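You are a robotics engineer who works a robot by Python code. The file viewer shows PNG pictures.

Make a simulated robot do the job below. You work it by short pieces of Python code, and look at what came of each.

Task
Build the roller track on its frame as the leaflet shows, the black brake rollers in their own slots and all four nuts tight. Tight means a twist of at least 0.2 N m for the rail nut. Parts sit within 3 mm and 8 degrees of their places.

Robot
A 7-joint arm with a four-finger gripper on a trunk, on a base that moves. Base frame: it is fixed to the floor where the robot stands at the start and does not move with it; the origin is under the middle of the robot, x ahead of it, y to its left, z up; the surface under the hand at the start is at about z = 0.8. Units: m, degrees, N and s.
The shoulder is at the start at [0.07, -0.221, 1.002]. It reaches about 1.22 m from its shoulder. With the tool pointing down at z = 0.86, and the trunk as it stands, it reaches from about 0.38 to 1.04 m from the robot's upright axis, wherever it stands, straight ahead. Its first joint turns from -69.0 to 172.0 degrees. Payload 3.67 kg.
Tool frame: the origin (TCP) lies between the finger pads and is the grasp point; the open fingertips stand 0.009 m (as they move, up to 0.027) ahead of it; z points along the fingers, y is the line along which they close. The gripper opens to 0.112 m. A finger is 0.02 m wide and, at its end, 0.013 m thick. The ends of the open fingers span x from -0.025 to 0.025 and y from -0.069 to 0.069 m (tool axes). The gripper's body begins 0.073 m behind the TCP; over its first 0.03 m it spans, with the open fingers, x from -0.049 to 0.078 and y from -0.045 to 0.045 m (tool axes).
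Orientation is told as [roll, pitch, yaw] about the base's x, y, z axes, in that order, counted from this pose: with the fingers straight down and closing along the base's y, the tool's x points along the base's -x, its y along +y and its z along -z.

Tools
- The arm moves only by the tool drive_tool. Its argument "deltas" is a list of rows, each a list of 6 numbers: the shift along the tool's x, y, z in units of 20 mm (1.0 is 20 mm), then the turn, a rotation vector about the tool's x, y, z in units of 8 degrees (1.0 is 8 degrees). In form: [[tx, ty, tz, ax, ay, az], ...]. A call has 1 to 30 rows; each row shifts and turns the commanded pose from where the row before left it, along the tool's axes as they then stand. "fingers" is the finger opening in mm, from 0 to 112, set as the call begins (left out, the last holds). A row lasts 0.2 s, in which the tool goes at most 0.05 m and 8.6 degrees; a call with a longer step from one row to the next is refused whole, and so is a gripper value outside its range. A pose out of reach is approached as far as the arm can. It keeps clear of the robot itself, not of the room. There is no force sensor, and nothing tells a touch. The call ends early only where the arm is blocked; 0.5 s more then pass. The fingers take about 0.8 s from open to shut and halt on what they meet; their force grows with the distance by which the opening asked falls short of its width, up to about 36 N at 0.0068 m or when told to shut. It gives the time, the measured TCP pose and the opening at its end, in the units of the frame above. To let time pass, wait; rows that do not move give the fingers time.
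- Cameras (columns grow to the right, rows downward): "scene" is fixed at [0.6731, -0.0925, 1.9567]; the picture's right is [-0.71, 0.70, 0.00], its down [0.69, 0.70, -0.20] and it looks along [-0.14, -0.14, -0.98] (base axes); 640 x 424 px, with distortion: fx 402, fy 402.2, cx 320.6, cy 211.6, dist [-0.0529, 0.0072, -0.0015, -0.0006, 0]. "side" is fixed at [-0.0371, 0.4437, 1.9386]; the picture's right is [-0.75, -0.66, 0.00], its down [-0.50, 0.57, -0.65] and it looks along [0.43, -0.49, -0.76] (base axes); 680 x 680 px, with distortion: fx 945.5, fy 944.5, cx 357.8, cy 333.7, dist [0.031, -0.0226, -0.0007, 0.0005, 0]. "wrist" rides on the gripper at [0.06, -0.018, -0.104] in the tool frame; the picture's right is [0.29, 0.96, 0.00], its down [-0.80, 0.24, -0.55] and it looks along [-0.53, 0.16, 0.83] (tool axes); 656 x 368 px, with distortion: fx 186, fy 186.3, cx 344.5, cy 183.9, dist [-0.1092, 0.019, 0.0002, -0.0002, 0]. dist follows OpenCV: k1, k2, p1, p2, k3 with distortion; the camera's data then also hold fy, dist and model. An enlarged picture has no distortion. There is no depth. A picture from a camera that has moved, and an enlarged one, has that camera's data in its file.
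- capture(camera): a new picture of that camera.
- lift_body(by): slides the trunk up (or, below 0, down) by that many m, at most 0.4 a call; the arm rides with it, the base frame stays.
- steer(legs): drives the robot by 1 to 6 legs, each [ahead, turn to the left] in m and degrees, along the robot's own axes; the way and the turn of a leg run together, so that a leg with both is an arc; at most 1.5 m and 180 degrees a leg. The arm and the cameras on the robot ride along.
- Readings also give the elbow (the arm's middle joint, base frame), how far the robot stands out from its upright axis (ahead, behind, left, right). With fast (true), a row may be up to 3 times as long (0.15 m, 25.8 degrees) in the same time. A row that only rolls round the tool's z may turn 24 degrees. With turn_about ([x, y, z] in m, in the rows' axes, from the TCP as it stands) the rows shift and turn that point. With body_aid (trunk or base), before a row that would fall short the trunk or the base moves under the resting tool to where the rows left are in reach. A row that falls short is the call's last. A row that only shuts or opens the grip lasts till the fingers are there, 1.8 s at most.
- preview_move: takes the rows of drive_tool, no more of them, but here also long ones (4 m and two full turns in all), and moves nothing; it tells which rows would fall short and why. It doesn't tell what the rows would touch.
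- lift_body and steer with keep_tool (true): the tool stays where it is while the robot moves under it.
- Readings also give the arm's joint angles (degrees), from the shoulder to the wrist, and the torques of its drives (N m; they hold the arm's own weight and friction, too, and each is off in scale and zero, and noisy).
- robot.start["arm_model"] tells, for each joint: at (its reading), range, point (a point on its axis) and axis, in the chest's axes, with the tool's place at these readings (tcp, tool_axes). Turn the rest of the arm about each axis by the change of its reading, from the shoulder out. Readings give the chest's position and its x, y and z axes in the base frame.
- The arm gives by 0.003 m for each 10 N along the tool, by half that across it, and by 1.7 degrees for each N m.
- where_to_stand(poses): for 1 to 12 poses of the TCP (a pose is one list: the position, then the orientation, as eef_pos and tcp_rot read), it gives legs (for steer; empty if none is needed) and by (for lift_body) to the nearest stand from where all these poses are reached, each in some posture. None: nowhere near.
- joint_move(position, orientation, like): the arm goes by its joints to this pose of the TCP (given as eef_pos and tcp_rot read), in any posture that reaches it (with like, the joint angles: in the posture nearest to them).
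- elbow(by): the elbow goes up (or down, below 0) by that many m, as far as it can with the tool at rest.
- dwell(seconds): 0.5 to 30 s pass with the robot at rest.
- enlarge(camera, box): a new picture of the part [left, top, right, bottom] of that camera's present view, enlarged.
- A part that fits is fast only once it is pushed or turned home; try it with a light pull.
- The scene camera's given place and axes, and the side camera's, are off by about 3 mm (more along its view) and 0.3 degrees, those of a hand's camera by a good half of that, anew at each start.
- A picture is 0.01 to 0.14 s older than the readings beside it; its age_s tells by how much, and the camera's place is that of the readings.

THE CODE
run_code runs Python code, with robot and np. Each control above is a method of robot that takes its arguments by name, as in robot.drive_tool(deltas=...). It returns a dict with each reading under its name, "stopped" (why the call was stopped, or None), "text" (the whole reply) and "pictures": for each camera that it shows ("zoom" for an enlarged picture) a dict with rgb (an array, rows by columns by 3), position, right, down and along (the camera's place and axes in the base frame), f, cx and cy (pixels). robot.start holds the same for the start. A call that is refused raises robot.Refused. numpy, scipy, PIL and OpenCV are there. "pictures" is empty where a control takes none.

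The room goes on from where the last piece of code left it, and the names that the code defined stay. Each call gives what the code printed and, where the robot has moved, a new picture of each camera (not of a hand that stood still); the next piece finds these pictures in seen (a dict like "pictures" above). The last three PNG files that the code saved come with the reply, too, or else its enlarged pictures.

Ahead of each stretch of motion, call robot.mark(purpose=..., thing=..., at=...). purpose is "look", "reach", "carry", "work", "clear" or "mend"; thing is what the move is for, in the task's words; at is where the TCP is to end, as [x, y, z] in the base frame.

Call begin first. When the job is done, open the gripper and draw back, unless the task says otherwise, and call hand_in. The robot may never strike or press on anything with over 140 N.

Request:
begin()

```text
The code runs in /workdir/runs/start0.
clock: 0.0
eef_pos: [0.5119, -0.5265, 1.0904]
tcp_rot: [0.1, -0.1, -0.1]
opening: 0.1117
joint angles: [169.6, -2.2, -40.2, 112.2, 9.5, -61.6, -44.1]
joint torques: [19.43, -12.39, -0.75, -15.51, -0.12, 0.08, 0.19]
elbow: [0.1938, -0.2252, 1.5096]
trunk travel left (down, up): [-0.45, 0.39]
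robot x, y, heading: [0.0026, 0.0024, -0.0]
stands out: [0.578, 0.28, 0.3, 0.605]
chest position: [-0.0015, -0.0007, 1.0024]
chest axes: [[1.0, 0.0, -0.0001], [0.0, 1.0, 0.0004], [0.0001, -0.0004, 1.0]]
at 0 s; pictures: scene, wrist, side
```

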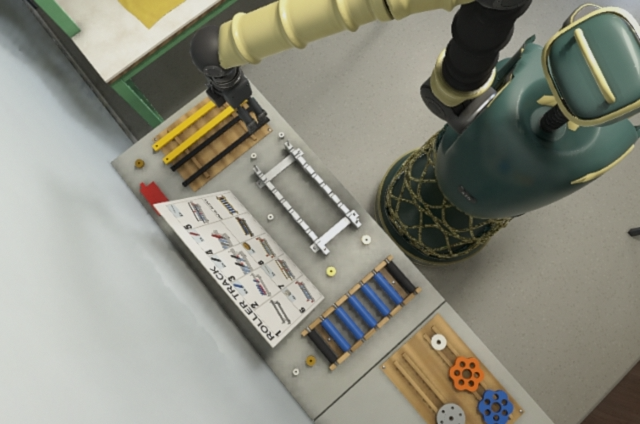

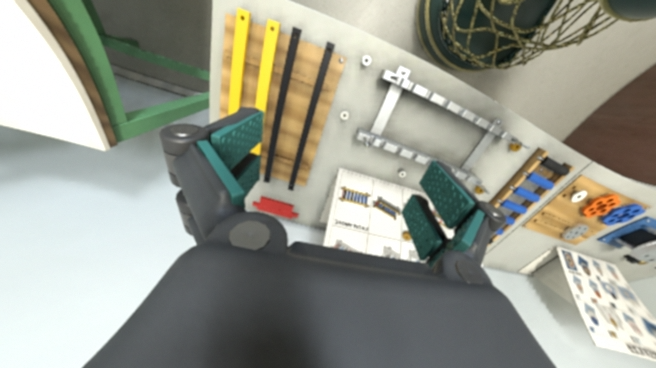

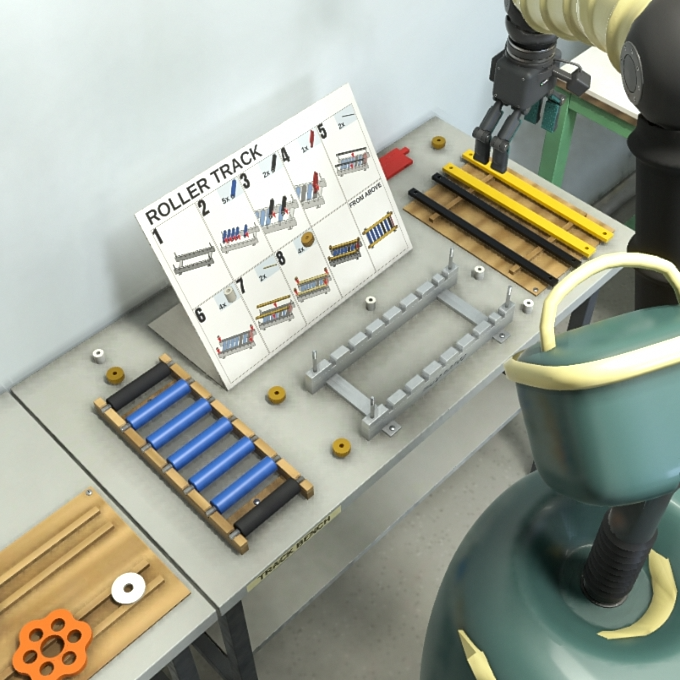

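```python
import json
print(robot.start.keys())
print(robot.start['text'])
print(json.dumps(robot.start['arm_model'],default=str))
for k,p in robot.start['pictures'].items():
    print(k,{a:(b if a!='rgb' else b.shape) for a,b in p.items()})
from PIL import Image
r=robot.enlarge(camera='side',box=[130,80,420,390])
p=r['pictures']['zoom']; print(r['text']); print(p['rgb'].shape)
Image.fromarray(p['rgb']).save('a.png')
```

```text
dict_keys(['stopped', 'text', 'clock', 'eef_pos', 'tcp_rot', 'opening', 'joint angles', 'joint torques', 'elbow', 'trunk travel left (down, up)', 'robot x, y, heading', 'stands out', 'chest position', 'chest axes', 'pictures', 'arm_model'])
clock: 0.0
eef_pos: [0.5119, -0.5265, 1.0904]
tcp_rot: [0.1, -0.1, -0.1]
opening: 0.1117
joint angles: [169.6, -2.2, -40.2, 112.2, 9.5, -61.6, -44.1]
joint torques: [19.43, -12.39, -0.75, -15.51, -0.12, 0.08, 0.19]
elbow: [0.1938, -0.2252, 1.5096]
trunk travel left (down, up): [-0.45, 0.39]
robot x, y, heading: [0.0026, 0.0024, -0.0]
stands out: [0.578, 0.28, 0.3, 0.605]
chest position: [-0.0015, -0.0007, 1.0024]
chest axes: [[1.0, 0.0, -0.0001], [0.0, 1.0, 0.0004], [0.0001, -0.0004, 1.0]]
{"at": [169.6, -2.21, -40.22, 112.16, 9.53, -61.59, -44.11], "range": [[-66.0, 170.0], [-23.0, 147.0], [-147.0, 147.0], [2.0, 144.0], [-164.0, 164.0], [-115.0, 115.0], [-172.0, 172.0]], "point": [[0.0699, -0.1358, 0.0001], [0.0699, -0.2211, 0.0002], [0.098, -0.215, 0.1535], [0.1913, -0.2245, 0.5071], [0.3048, -0.3261, 0.4658], [0.511, -0.526, 0.3106], [0.511, -0.526, 0.2556]], "axis": [[0.0, -1.0, 0.0004], [0.9836, -0.0001, -0.1805], [0.1803, 0.0389, 0.9828], [0.6299, 0.7629, -0.1458], [0.6317, -0.6124, -0.4754], [-0.696, -0.718, 0.0001], [0.0002, -0.0004, -1.0]], "slides": [false, false, false, false, false, false, false],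 "tcp": [0.5111, -0.5261, 0.0891], "tool_axes": [[-1.0, 0.0, -0.0002], [0.0, 1.0, -0.0004], [0.0002, -0.0004, -1.0]]}
scene {'position': array([ 0.6731, -0.0925,  1.9567]), 'right': array([-0.7138,  0.7003,  0.    ]), 'down': array([ 0.6869,  0.7001, -0.1951]), 'along': array([-0.1366, -0.1392, -0.9808]), 'f': 402.0, 'cx': 320.6, 'cy': 211.6, 'fy': 402.2, 'dist': array([-0.0529,  0.0072, -0.0015, -0.0006,  0.    ]), 'model': 'radial', 'age_s': 0.047, 'rgb': (424, 640, 3)}
wrist {'position': array([ 0.4527, -0.5452,  1.1935]), 'right': array([-0.2885,  0.9575, -0.0015]), 'down': array([0.7968, 0.241 , 0.5541]), 'along': array([ 0.5309,  0.1587, -0.8325]), 'f': 186.0, 'cx': 344.5, 'cy': 183.9, 'fy': 186.3, 'dist': array([-0.1092,  0.019 ,  0.0002, -0.0002,  0.    ]), 'model': 'radial', 'age_s': 0.031, 'rgb': (368, 656, 3)}
side {'position': array([-0.0371,  0.4437,  1.9386]), 'right': array([-0.7504, -0.6609,  0.    ]), 'down': array([-0.5009,  0.5688, -0.6524]), 'along': array([ 0.4312, -0.4896, -0.7579]), 'f': 945.5, 'cx': 357.8, 'cy': 333.7, 'fy': 944.5, 'dist': array([ 0.031 , -0.0226, -0.0007,  0.0005,  0.    ]), 'model': 'radial', 'age_s': 0.029, 'rgb': (680, 680, 3)}
2.20 times; it has an f, cx and cy of its own
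(680, 680, 3)
at 0 s; pictures: a.png
```

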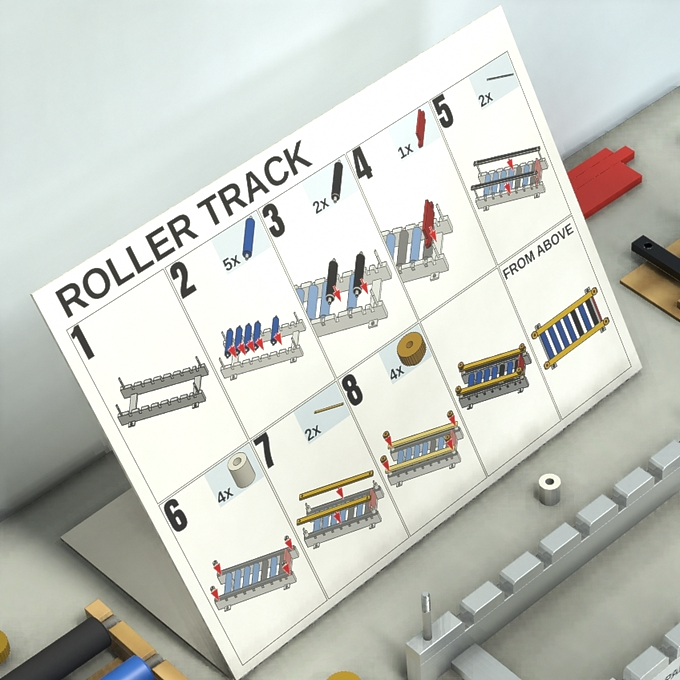

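```python
def zoom(cam,box,name=None):
    r=robot.enlarge(camera=cam,box=list(box)); p=r['pictures']['zoom']
    if name: Image.fromarray(p['rgb']).save(name)
    return p
zoom('side',[160,170,280,290],'a.png')
zoom('side',[250,120,370,240],'b.png')
p=zoom('side',[310,180,420,290],'c.png')
print({a:(b if a!='rgb' else b.shape) for a,b in p.items()})
```

```text
{'position': array([-0.0371,  0.4437,  1.9386]), 'right': array([-0.7504, -0.6609,  0.    ]), 'down': array([-0.5009,  0.5688, -0.6524]), 'along': array([ 0.4312, -0.4896, -0.7579]), 'f': 5845.6, 'cx': 295.3, 'cy': 950.2, 'age_s': 0.029, 'rgb': (680, 680, 3)}
at 0 s; pictures: a.png, b.png, c.png
```

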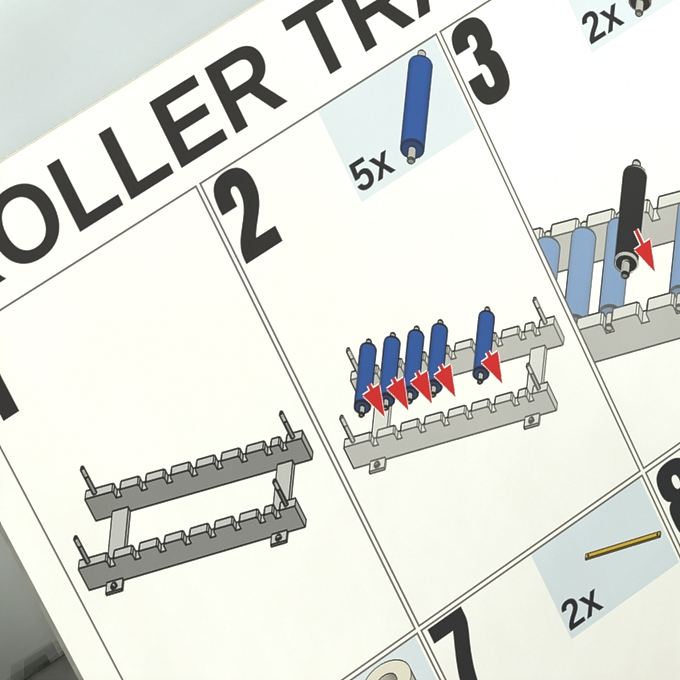

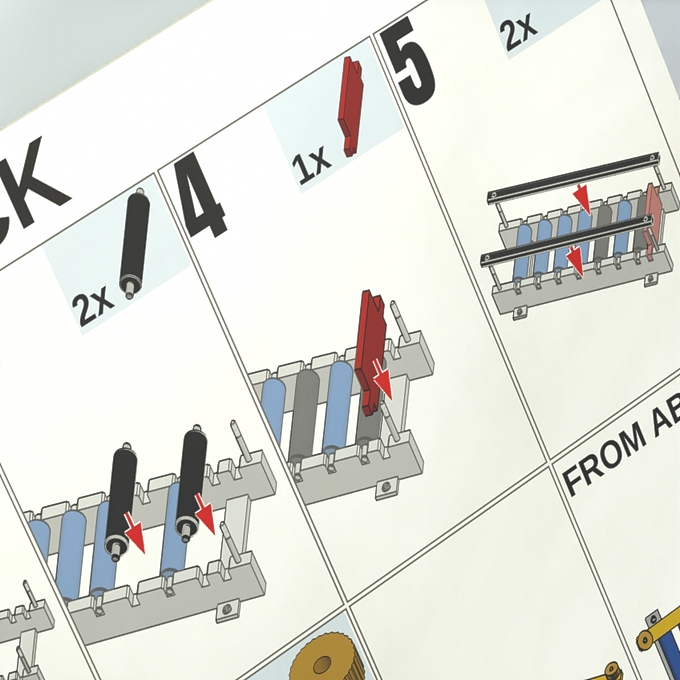

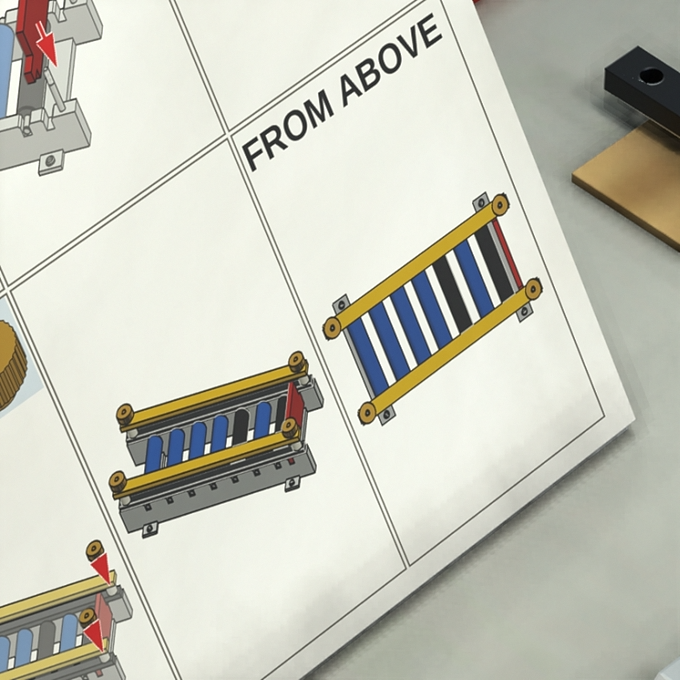

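```python
zoom('side',[190,270,300,380],'a.png')
zoom('side',[270,220,380,330],'b.png')
p=zoom('side',[295,230,535,470],'c.png')
```

```text
at 0 s; pictures: a.png, b.png, c.png
```

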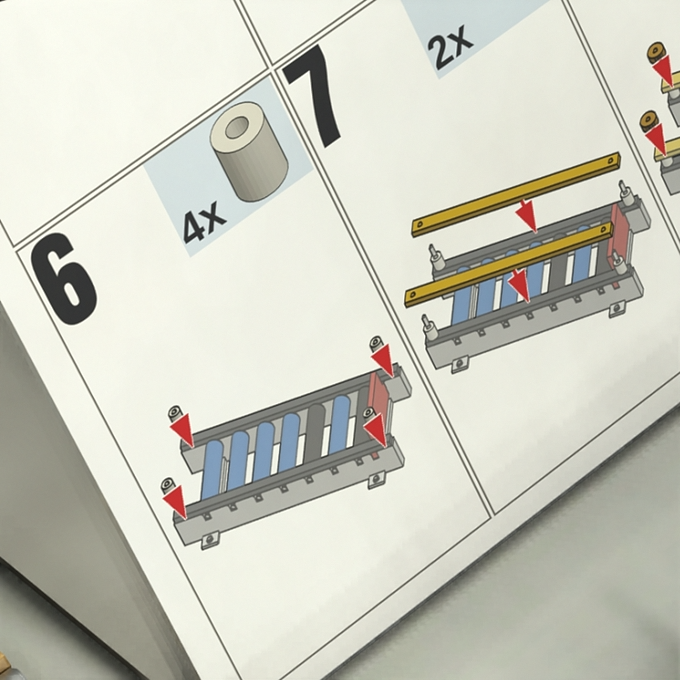

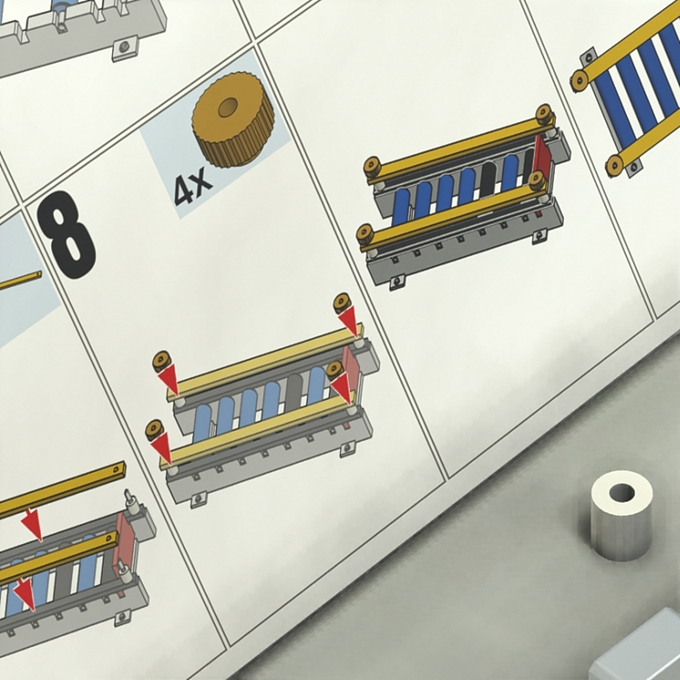

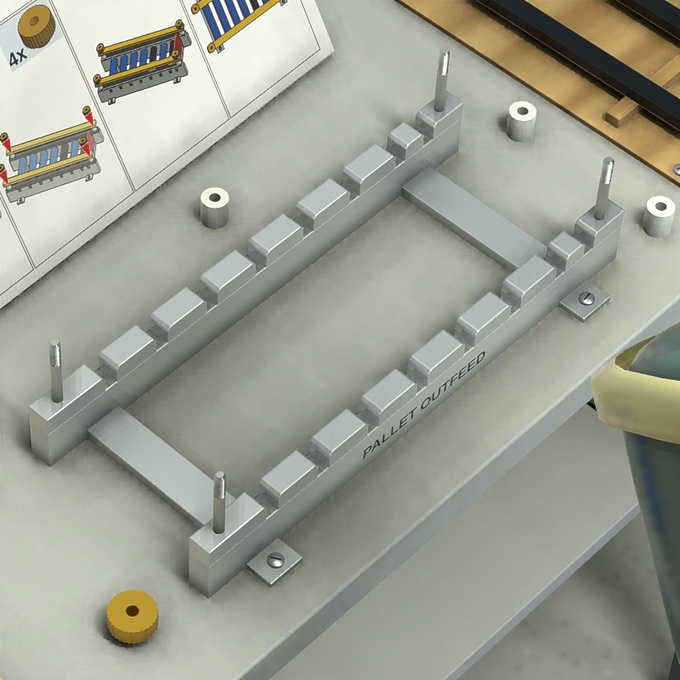

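```python
zoom('side',[370,100,630,330],'a.png')
zoom('side',[80,330,330,570],'b.png')
p=zoom('scene',[230,115,390,290],'c.png')
```

```text
at 0 s; pictures: a.png, b.png, c.png
```

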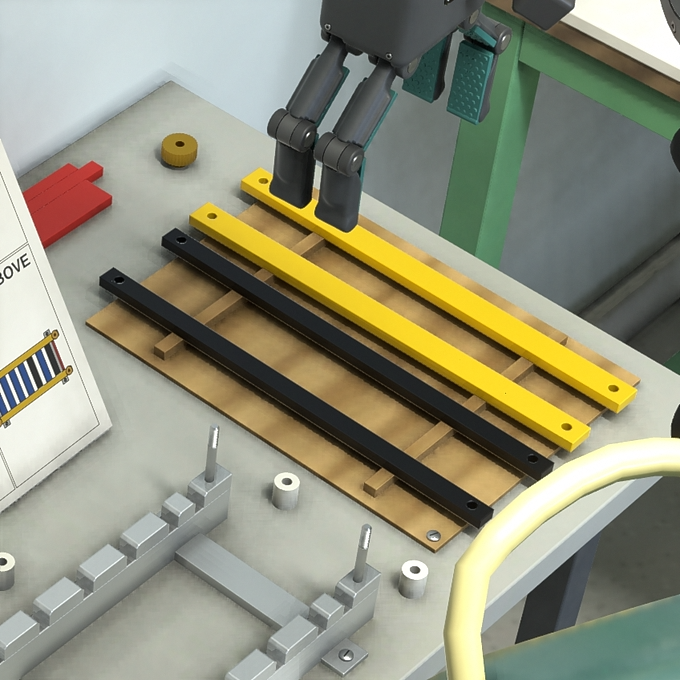

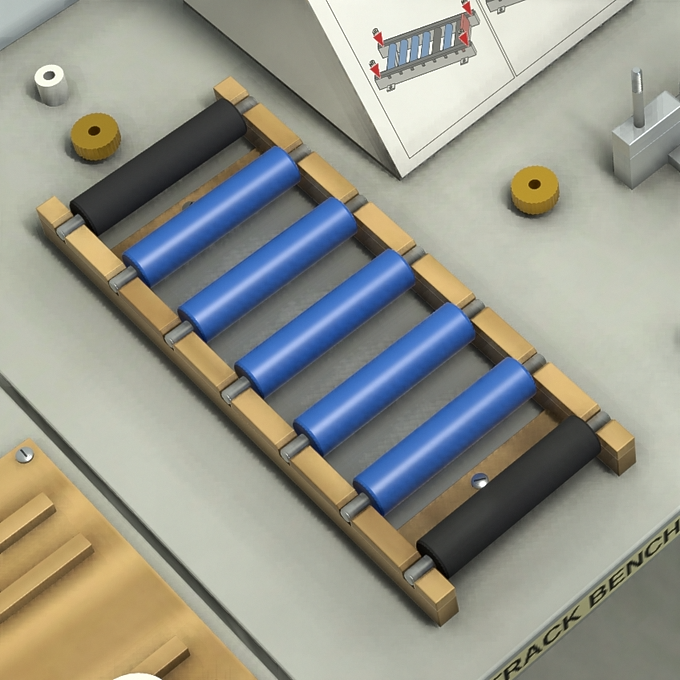

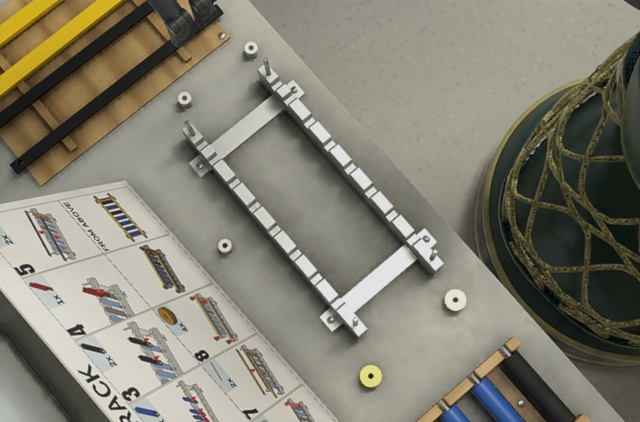

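```python
import cv2
def ray(p,uv):
    u,v=uv
    if 'dist' in p and p.get('dist') is not None:
        K=np.array([[p['f'],0,p['cx']],[0,p.get('fy',p['f']),p['cy']],[0,0,1]])
        x,y=cv2.undistortPointsIter(np.array([[[u,v]]],float),K,np.array(p['dist'],float),None,None,(cv2.TERM_CRITERIA_COUNT|cv2.TERM_CRITERIA_EPS,100,1e-10))[0,0]
    else:
        x=(u-p['cx'])/p['f']; y=(v-p['cy'])/p.get('fy',p['f'])
    d=np.array(p['along'])+x*np.array(p['right'])+y*np.array(p['down'])
    return np.array(p['position'],float),d/np.linalg.norm(d)
def onz(p,uv,z):
    o,d=ray(p,uv); return o+d*(z-o[2])/d[2]
def proj(p,X):
    X=np.atleast_2d(np.array(X,float))-p['position']
    z=X@p['along']; x=X@p['right']/z; y=X@p['down']/z
    if 'dist' in p and p.get('dist') is not None:
        k1,k2,p1,p2,k3=p['dist']; r2=x*x+y*y; s=1+k1*r2+k2*r2*r2+k3*r2**3
        x,y=x*s+2*p1*x*y+p2*(r2+2*x*x), y*s+p1*(r2+2*y*y)+2*p2*x*y
    return np.squeeze(np.c_[p['f']*x+p['cx'],p.get('fy',p['f'])*y+p['cy']])
def tri(*obs):
    A=np.zeros((3,3));b=np.zeros(3);R=[]
    for p,uv in obs:
        o,d=ray(p,uv);M=np.eye(3)-np.outer(d,d);A+=M;b+=M@o;R.append((o,M))
    X=np.linalg.solve(A,b)
    return X,[float(np.linalg.norm(M@(X-o))) for o,M in R]
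np.set_printoptions(precision=4,suppress=True,linewidth=160)
zs1=zoom('scene',[120,140,226,210],'a.png')
zs2=zoom('side',[360,120,470,230],'b.png')
zs3=zoom('scene',[125,80,285,200],'c.png')
```

```text
at 0 s; pictures: a.png, b.png, c.png
```

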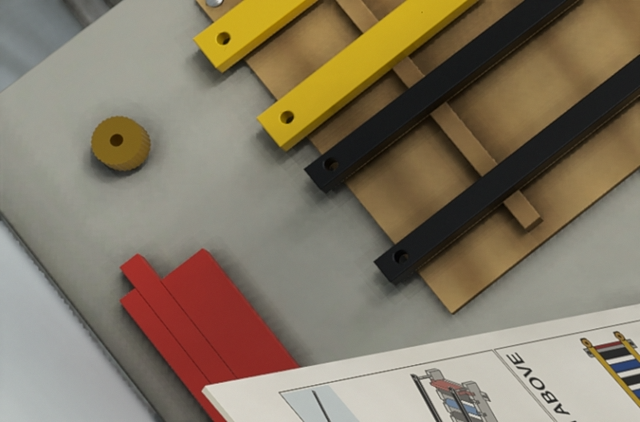

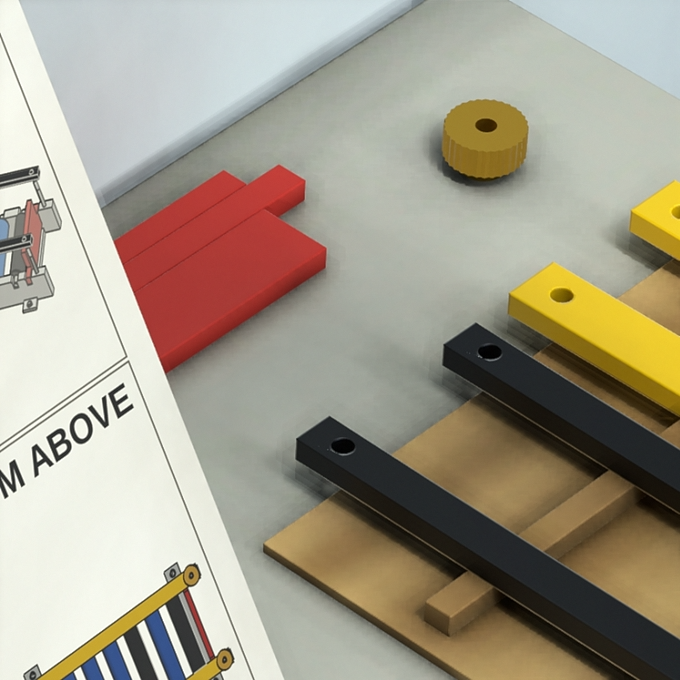

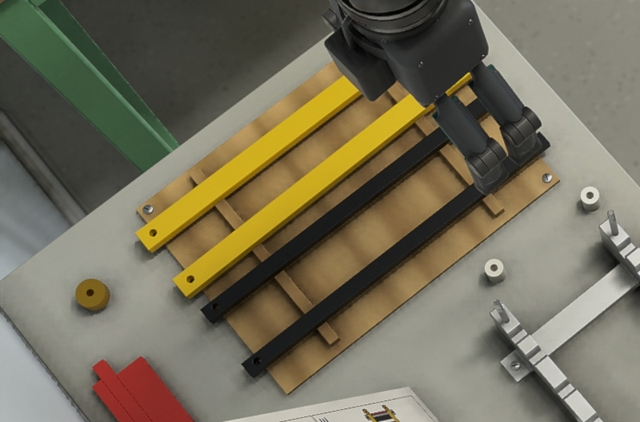

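```python
p=zoom('side',[285,160,335,210],'a.png')
p=zoom('side',[295,122,330,157],'b.png')
p=zoom('wrist',[235,170,345,232],'c.png')
```

```text
at 0 s; pictures: a.png, b.png, c.png
```

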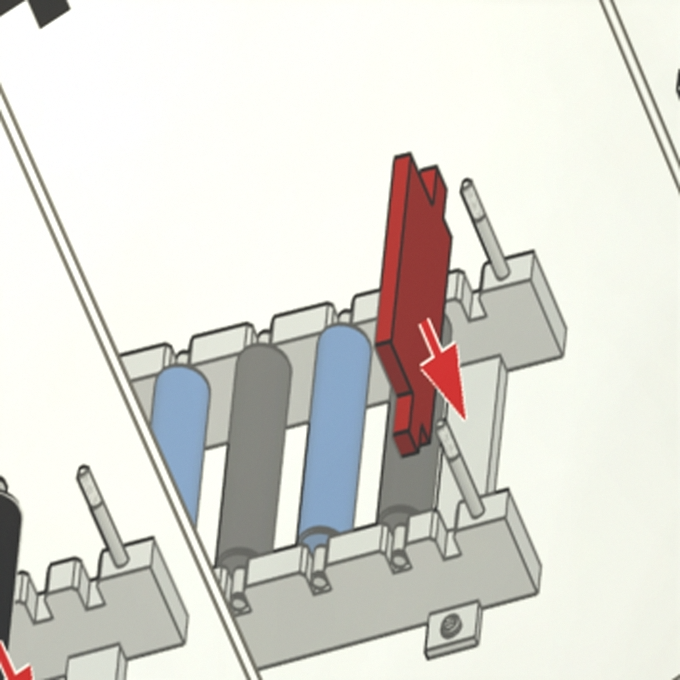

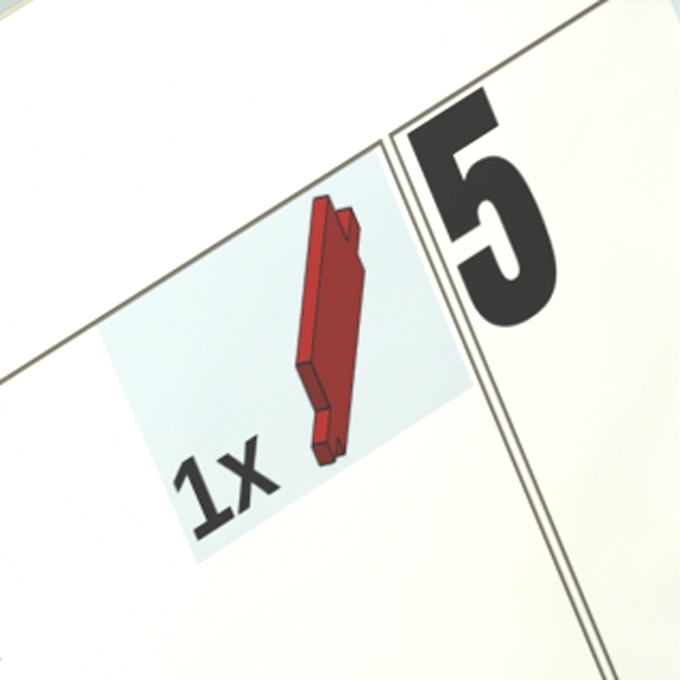

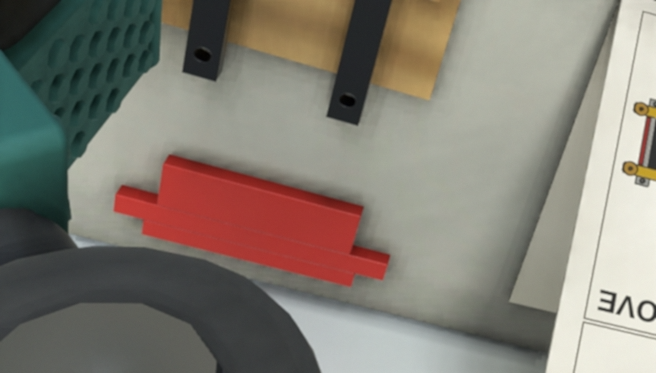

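```python
P0=robot.start['pictures']
sc,sd,wr=P0['scene'],P0['side'],P0['wrist']
rough={
'nutA':((139,162),(438,140)),
'nutB':((331,271),(276,392)),
'nutC':((366,239),(341,445)),
'nutD':((311,361),(115,373)),
'spA':((281,134),(528,302)),
'spB':((254,155),(479,268)),
'spC':((270,216),(371,300)),
'spD':((296,372),(98,353)),
}
R3={}
for k,(a,b) in rough.items():
    X,e=tri((sc,a),(sd,b)); R3[k]=X; print(k,X,np.round(e,4), proj(wr,X))
def zoomat(cam,X,half,base=None):
    base=base or P0[cam]
    u,v=proj(base,X)
    H,W=base['rgb'].shape[:2]
    hw=half; hh=half*H/W
    l=int(round(u-hw)); t=int(round(v-hh)); r=int(round(u+hw)); b=int(round(v+hh))
    if l<0: r-=l; l=0
    if t<0: b-=t; t=0
    if r>W: l-=r-W; r=W
    if b>H: t-=b-H; b=H
    return zoom(cam,[l,t,r,b])
def crop(p,X,h=40,s=3):
    u,v=proj(p,X); u=int(round(u)); v=int(round(v))
    im=cv2.copyMakeBorder(p['rgb'],h,h,h,h,cv2.BORDER_CONSTANT)
    c=im[v:v+2*h,u:u+2*h]
    return cv2.resize(c,None,fx=s,fy=s,interpolation=cv2.INTER_CUBIC),(u-h,v-h)
Z={}
rows=[]
for cam in ['scene','side']:
    row=[]
    for k in R3:
        Z[cam,k]=zoomat(cam,R3[k],50)
        row.append(crop(Z[cam,k],R3[k],70,2)[0])
    rows.append(np.hstack(row[:4]));rows.append(np.hstack(row[4:]))
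Image.fromarray(np.vstack(rows)).save('a.png')
```

```text
nutA [ 0.7964 -0.7329  0.8311] [0.0021 0.0021] [234.9431 194.8644]
nutB [ 0.6132 -0.1119  0.8227] [0.0002 0.0002] [483.6131 194.0486]
nutC [ 0.4786 -0.1063  0.8216] [0.0003 0.0003] [520.3595 150.0008]
nutD [0.8216 0.0218 0.8207] [0.0005 0.0005] [471.9089 249.3429]
spA [ 0.4352 -0.5035  0.8279] [0.0003 0.0003] [371.1855  62.7376]
spB [ 0.5376 -0.5102  0.8314] [0.0002 0.0002] [349.4611 118.8719]
spC [ 0.6284 -0.3452  0.8232] [0.0008 0.0008] [404.4651 176.703 ]
spD [0.8704 0.0142 0.8221] [0.0001 0.0001] [461.6036 257.806 ]
at 0 s; pictures: a.png
```

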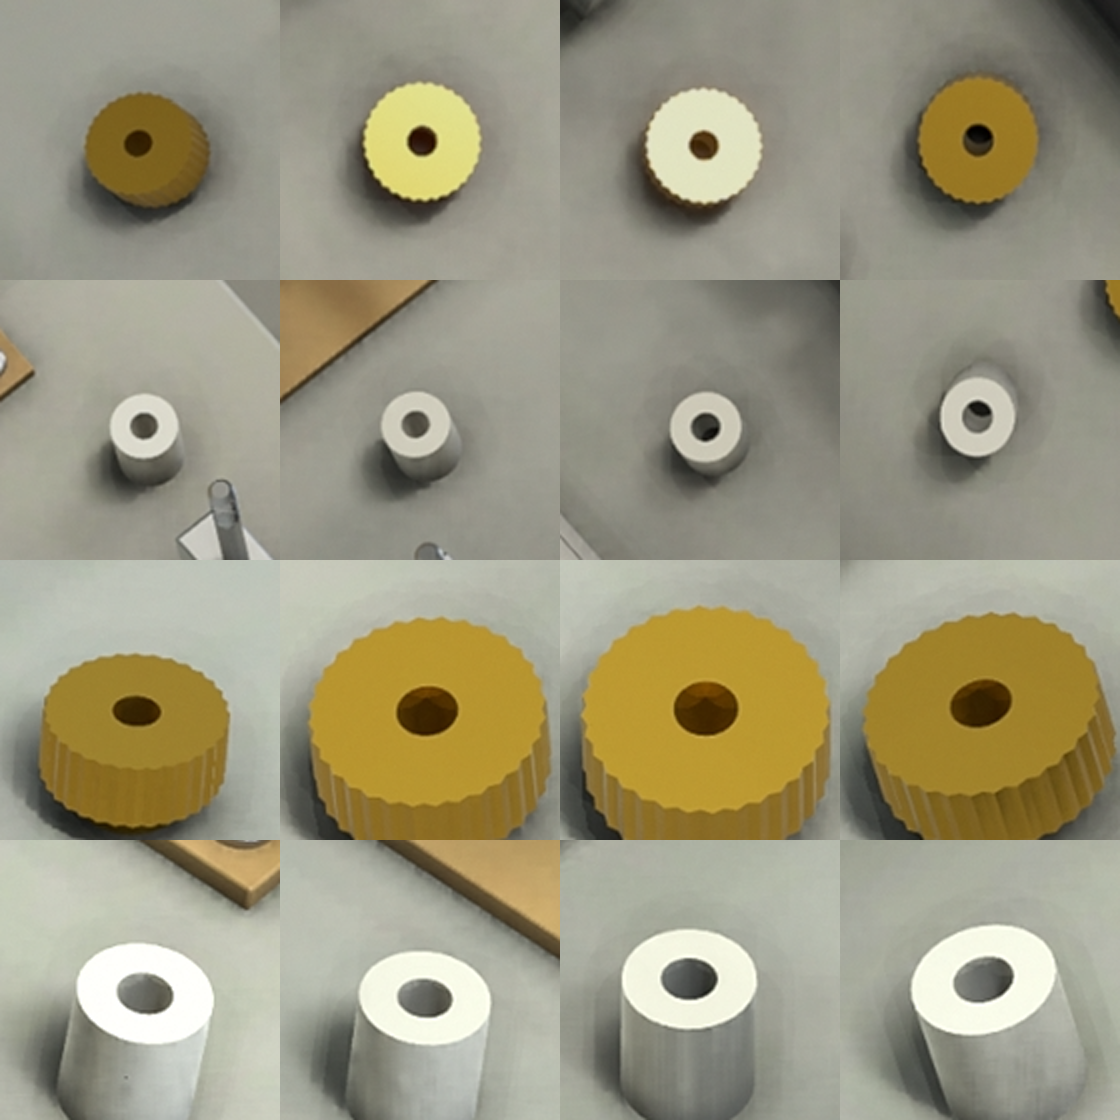

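```python
def hole(p,uv,rad):
    # centre of the darker disc near uv, radius about rad px
    g=p['rgb'].astype(float).sum(2)/3
    u,v=uv
    for it in range(3):
        h=int(rad*2.2)+2; u0=int(round(u));v0=int(round(v))
        c=g[v0-h:v0+h+1,u0-h:u0+h+1]
        yy,xx=np.mgrid[-h:h+1,-h:h+1]; rr=np.hypot(xx+u0-u,yy+v0-v)
        ring=np.median(c[(rr>rad*1.25)&(rr<rad*1.6)]); inn=np.percentile(c[rr<rad*.6],75)
        th=(ring+inn)/2
        m=(c<th).astype(np.uint8)
        n,lab=cv2.connectedComponents(m)
        ls=lab[rr<rad*.6]; ls=ls[ls>0]
        if len(ls)==0: return None
        l=np.bincount(ls).argmax()
        mm=cv2.morphologyEx((lab==l).astype(np.uint8),cv2.MORPH_CLOSE,np.ones((3,3)))
        u=u0+xx[mm>0].mean(); v=v0+yy[mm>0].mean()
    return np.array([u,v]),np.sqrt(mm.sum()/np.pi)
OBS={}
rows=[]
for cam in ['scene','side','wrist']:
    row=[]
    for k in R3:
        if cam=='wrist': Z[cam,k]=zoomat(cam,R3[k],30)
        p=Z[cam,k]; d=np.linalg.norm(R3[k]-p['position'])
        c,o=crop(p,R3[k],70,2)
        if cam!='wrist':
            r=hole(p,proj(p,R3[k]),0.0036*p['f']/d)
            OBS[cam,k]=(p,r[0]); print(cam,k,r, 2*r[1]*d/p['f'])
            q=(r[0]-o+.5)*2-.5
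            cv2.drawMarker(c,tuple(int(round(a)) for a in q),(255,0,0),cv2.MARKER_CROSS,10,1)
        else: print(k,o)
        row.append(c)
    rows.append(np.hstack(row[:4]));rows.append(np.hstack(row[4:]))
Image.fromarray(np.vstack(rows[:4])).save('a.png')
Image.fromarray(np.vstack(rows[4:])).save('b.png')
for k in R3:
    X,e=tri(OBS['scene',k],OBS['side',k]);print(k,X,np.round(e,4))
```

```text
scene nutA (array([322.5734, 212.1748]), np.float64(6.746726148605861)) 0.007062965501909227
scene nutB (array([319.5976, 211.1657]), np.float64(7.334464586120832)) 0.006526495917124685
scene nutC (array([320.5122, 213.2744]), np.float64(7.225151993843567)) 0.006502914661194042
scene nutD (array([318.806 , 207.5373]), np.float64(7.998767850296815)) 0.007362942607080862
scene spA (array([322.5714, 215.6429]), np.float64(6.6755811781245455)) 0.006404928469013768
scene spB (array([319.3931, 214.7517]), np.float64(6.793742230659745)) 0.006425012796423319
scene spC (array([323.4596, 216.1925]), np.float64(7.158763278359629)) 0.006493081445747174
scene spD (array([319.2778, 206.9798]), np.float64(7.938851142601841)) 0.007387324548953541
side nutA (array([337.8732, 341.1056]), np.float64(9.507891862878783)) 0.0053742796242497596
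side nutB (array([344.198 , 345.1929]), np.float64(13.715726110367628)) 0.0060053878271802185
side nutC (array([343.5036, 344.0277]), np.float64(14.766254502611575)) 0.006191869808108148
side nutD (array([338.0284, 341.3837]), np.float64(13.38687663054658)) 0.006123648279482897
side spA (array([343.245 , 345.4371]), np.float64(12.008096370418468)) 0.005732400093624879
side spB (array([343.101 , 347.8462]), np.float64(11.507254783503184)) 0.00562287079507874
side spC (array([337.2549, 338.0605]), np.float64(12.139912573947766)) 0.005740294587298288
side spD (array([340.4637, 339.3501]), np.float64(13.074112164146964)) 0.006103209229436725
nutA (268, 112)
nutB (240, 114)
nutC (250, 122)
nutD (242, 107)
spA (253, 121)
spB (262, 119)
spC (257, 115)
spD (240, 106)
nutA [ 0.7978 -0.7344  0.828 ] [0.0002 0.0002]
nutB [ 0.6129 -0.1121  0.8208] [0.0004 0.0004]
nutC [ 0.4783 -0.1056  0.8209] [0.0007 0.0007]
nutD [0.8219 0.0215 0.8196] [0.0001 0.0001]
spA [ 0.4349 -0.5031  0.8261] [0.0006 0.0006]
spB [ 0.5382 -0.5122  0.8264] [0.0003 0.0003]
spC [ 0.6287 -0.343   0.825 ] [0.0003 0.0003]
spD [0.8706 0.0135 0.8215] [0.0002 0.0002]
at 0 s; pictures: a.png, b.png
```

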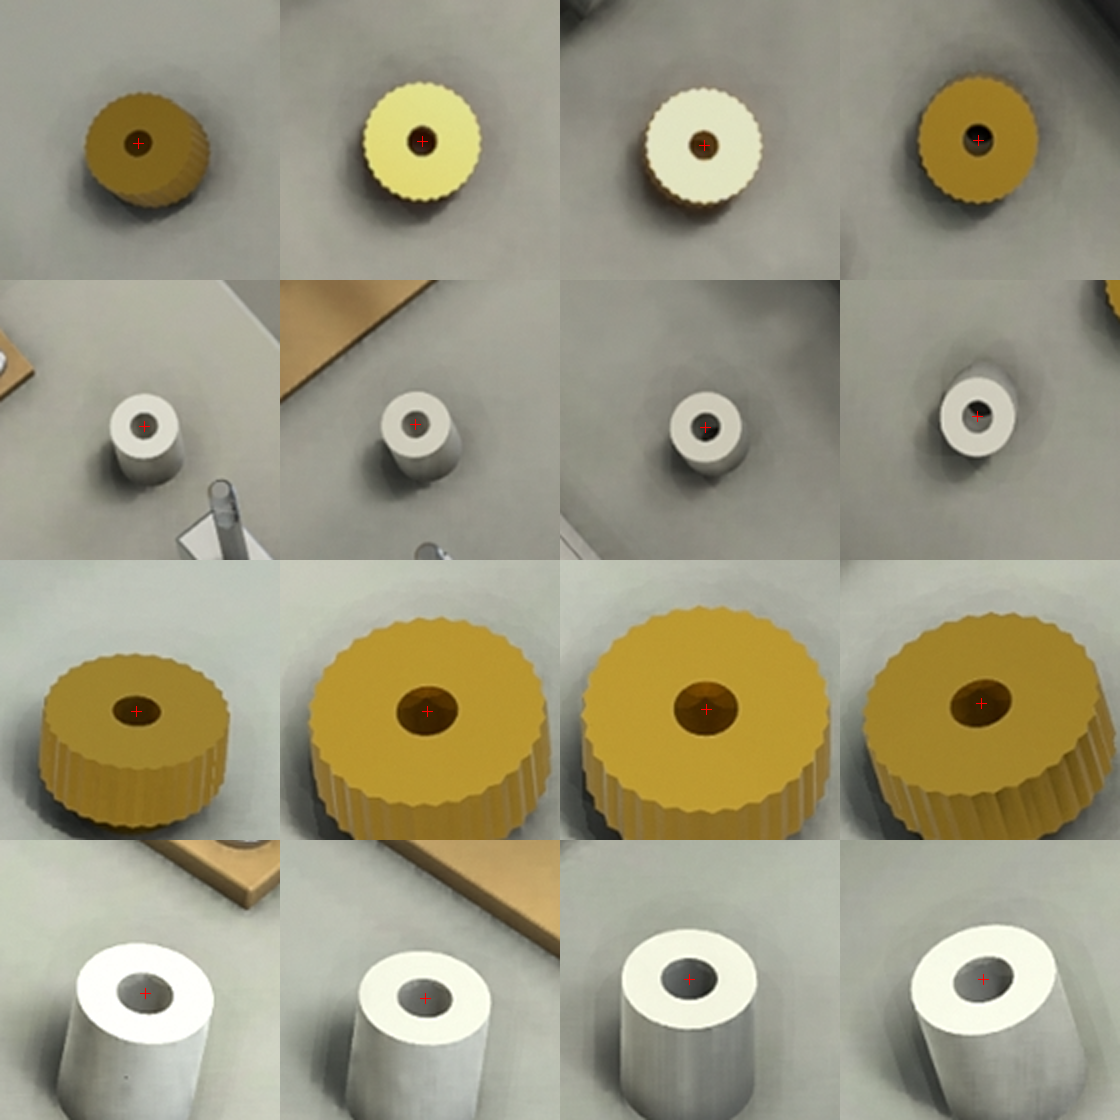

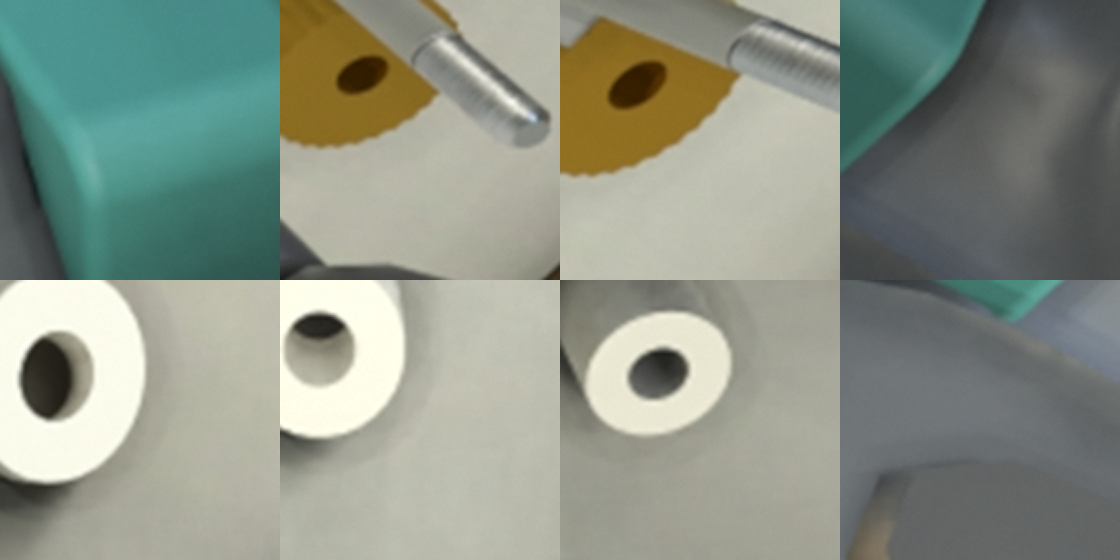

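```python
for k,uv in {'nutB':(240+82/2,114+75/2),'nutC':(250+77/2,122+84/2),'spA':(253+55/2,121+96/2),'spB':(262+40/2,119+68/2),'spC':(257+98/2,115+93/2)}.items():
    p=Z['wrist',k]; d=np.linalg.norm(R3[k]-p['position'])
    r=hole(p,uv,0.0034*p['f']/d if k[0]=='s' else 12); print(k,uv,r)
    OBS['wrist',k]=(p,r[0])
rough2={
'stFR':((252.5,162.5),(452,249)),  # far, right end
'stNR':((284,142),(510.5,286.5)),
'stFL':((316,249),(314.5,351.5)),
'stNL':((355.5,220),(372,398)),
}
for k,(a,b) in rough2.items():
    X,e=tri((sc,a),(sd,b)); print(k,X,e)
    R3[k]=onz(sd,b,0.89); print(R3[k])
zb=zoom('side',[370,100,630,330])
for k,uv in {'y1f':(263,180),'y2f':(211,215),'b1f':(181,240),'b2f':(118,279),'y1n':(613,388),'y2n':(567,426),'b1n':(534,458),'b2n':(472,505)}.items():
    R3[k]=onz(zb,uv,0.829); print(k,R3[k])
def sheet(keys,cams,name,h=70,s=2,halfs={'scene':50,'side':50,'wrist':45},base=None):
    rows=[]
    for cam in cams:
        row=[]
        for k in keys:
            Z[cam,k]=p=zoomat(cam,R3[k],halfs[cam],base[cam] if base else None)
            c,o=crop(p,R3[k],h,s); Z[cam,k,'o']=(np.array(o),s)
            row.append(c)
        rows.append(np.hstack(row))
    Image.fromarray(np.vstack(rows)).save(name)
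def fromsheet(cam,k,xy,W=280):
    o,s=Z[cam,k,'o']; return o+(np.array(xy)%W+.5)/s-.5
sheet(['stFR','stNR','stFL','stNL'],['scene','side','wrist'],'a.png')
sheet(['y1f','y2f','b1f','b2f'],['scene','side','wrist'],'b.png')
sheet(['y1n','y2n','b1n','b2n'],['scene','side','wrist'],'c.png')
```

```text
nutB (281.0, 151.5) (array([280.6977, 150.8953]), np.float64(10.464157913908982))
nutC (288.5, 164.0) (array([288.2319, 164.    ]), np.float64(12.060995729457511))
spA (280.5, 169.0) (array([278.3384, 169.1649]), np.float64(18.220790632947125))
spB (282.0, 153.0) (array([281.2546, 152.5557]), np.float64(18.133232266417803))
spC (306.0, 161.5) (array([305.7487, 161.1807]), np.float64(13.599192765483634))
stFR [ 0.5647 -0.4726  0.887 ] [0.00451600007001178, 0.004516000070011945]
[ 0.5646 -0.4653  0.89  ]
stNR [ 0.4539 -0.4647  0.8792] [0.0037045871429893964, 0.0037045871429892633]
[ 0.4474 -0.4592  0.89  ]
stFL [ 0.6017 -0.1833  0.8607] [0.0009625509715087396, 0.0009625509715088317]
[ 0.5839 -0.1671  0.89  ]
stNL [ 0.4715 -0.1626  0.8817] [0.000744511160044092, 0.0007445111600441059]
[ 0.4672 -0.1586  0.89  ]
y1f [ 0.7277 -0.7397  0.829 ]
y2f [ 0.7317 -0.685   0.829 ]
b1f [ 0.7308 -0.6501  0.829 ]
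b2f [ 0.7377 -0.5898  0.829 ]
y1n [ 0.4286 -0.719   0.829 ]
y2n [ 0.4319 -0.6691  0.829 ]
b1n [ 0.4318 -0.6305  0.829 ]
b2n [ 0.438 -0.57   0.829]
at 0 s; pictures: a.png, b.png, c.png
```

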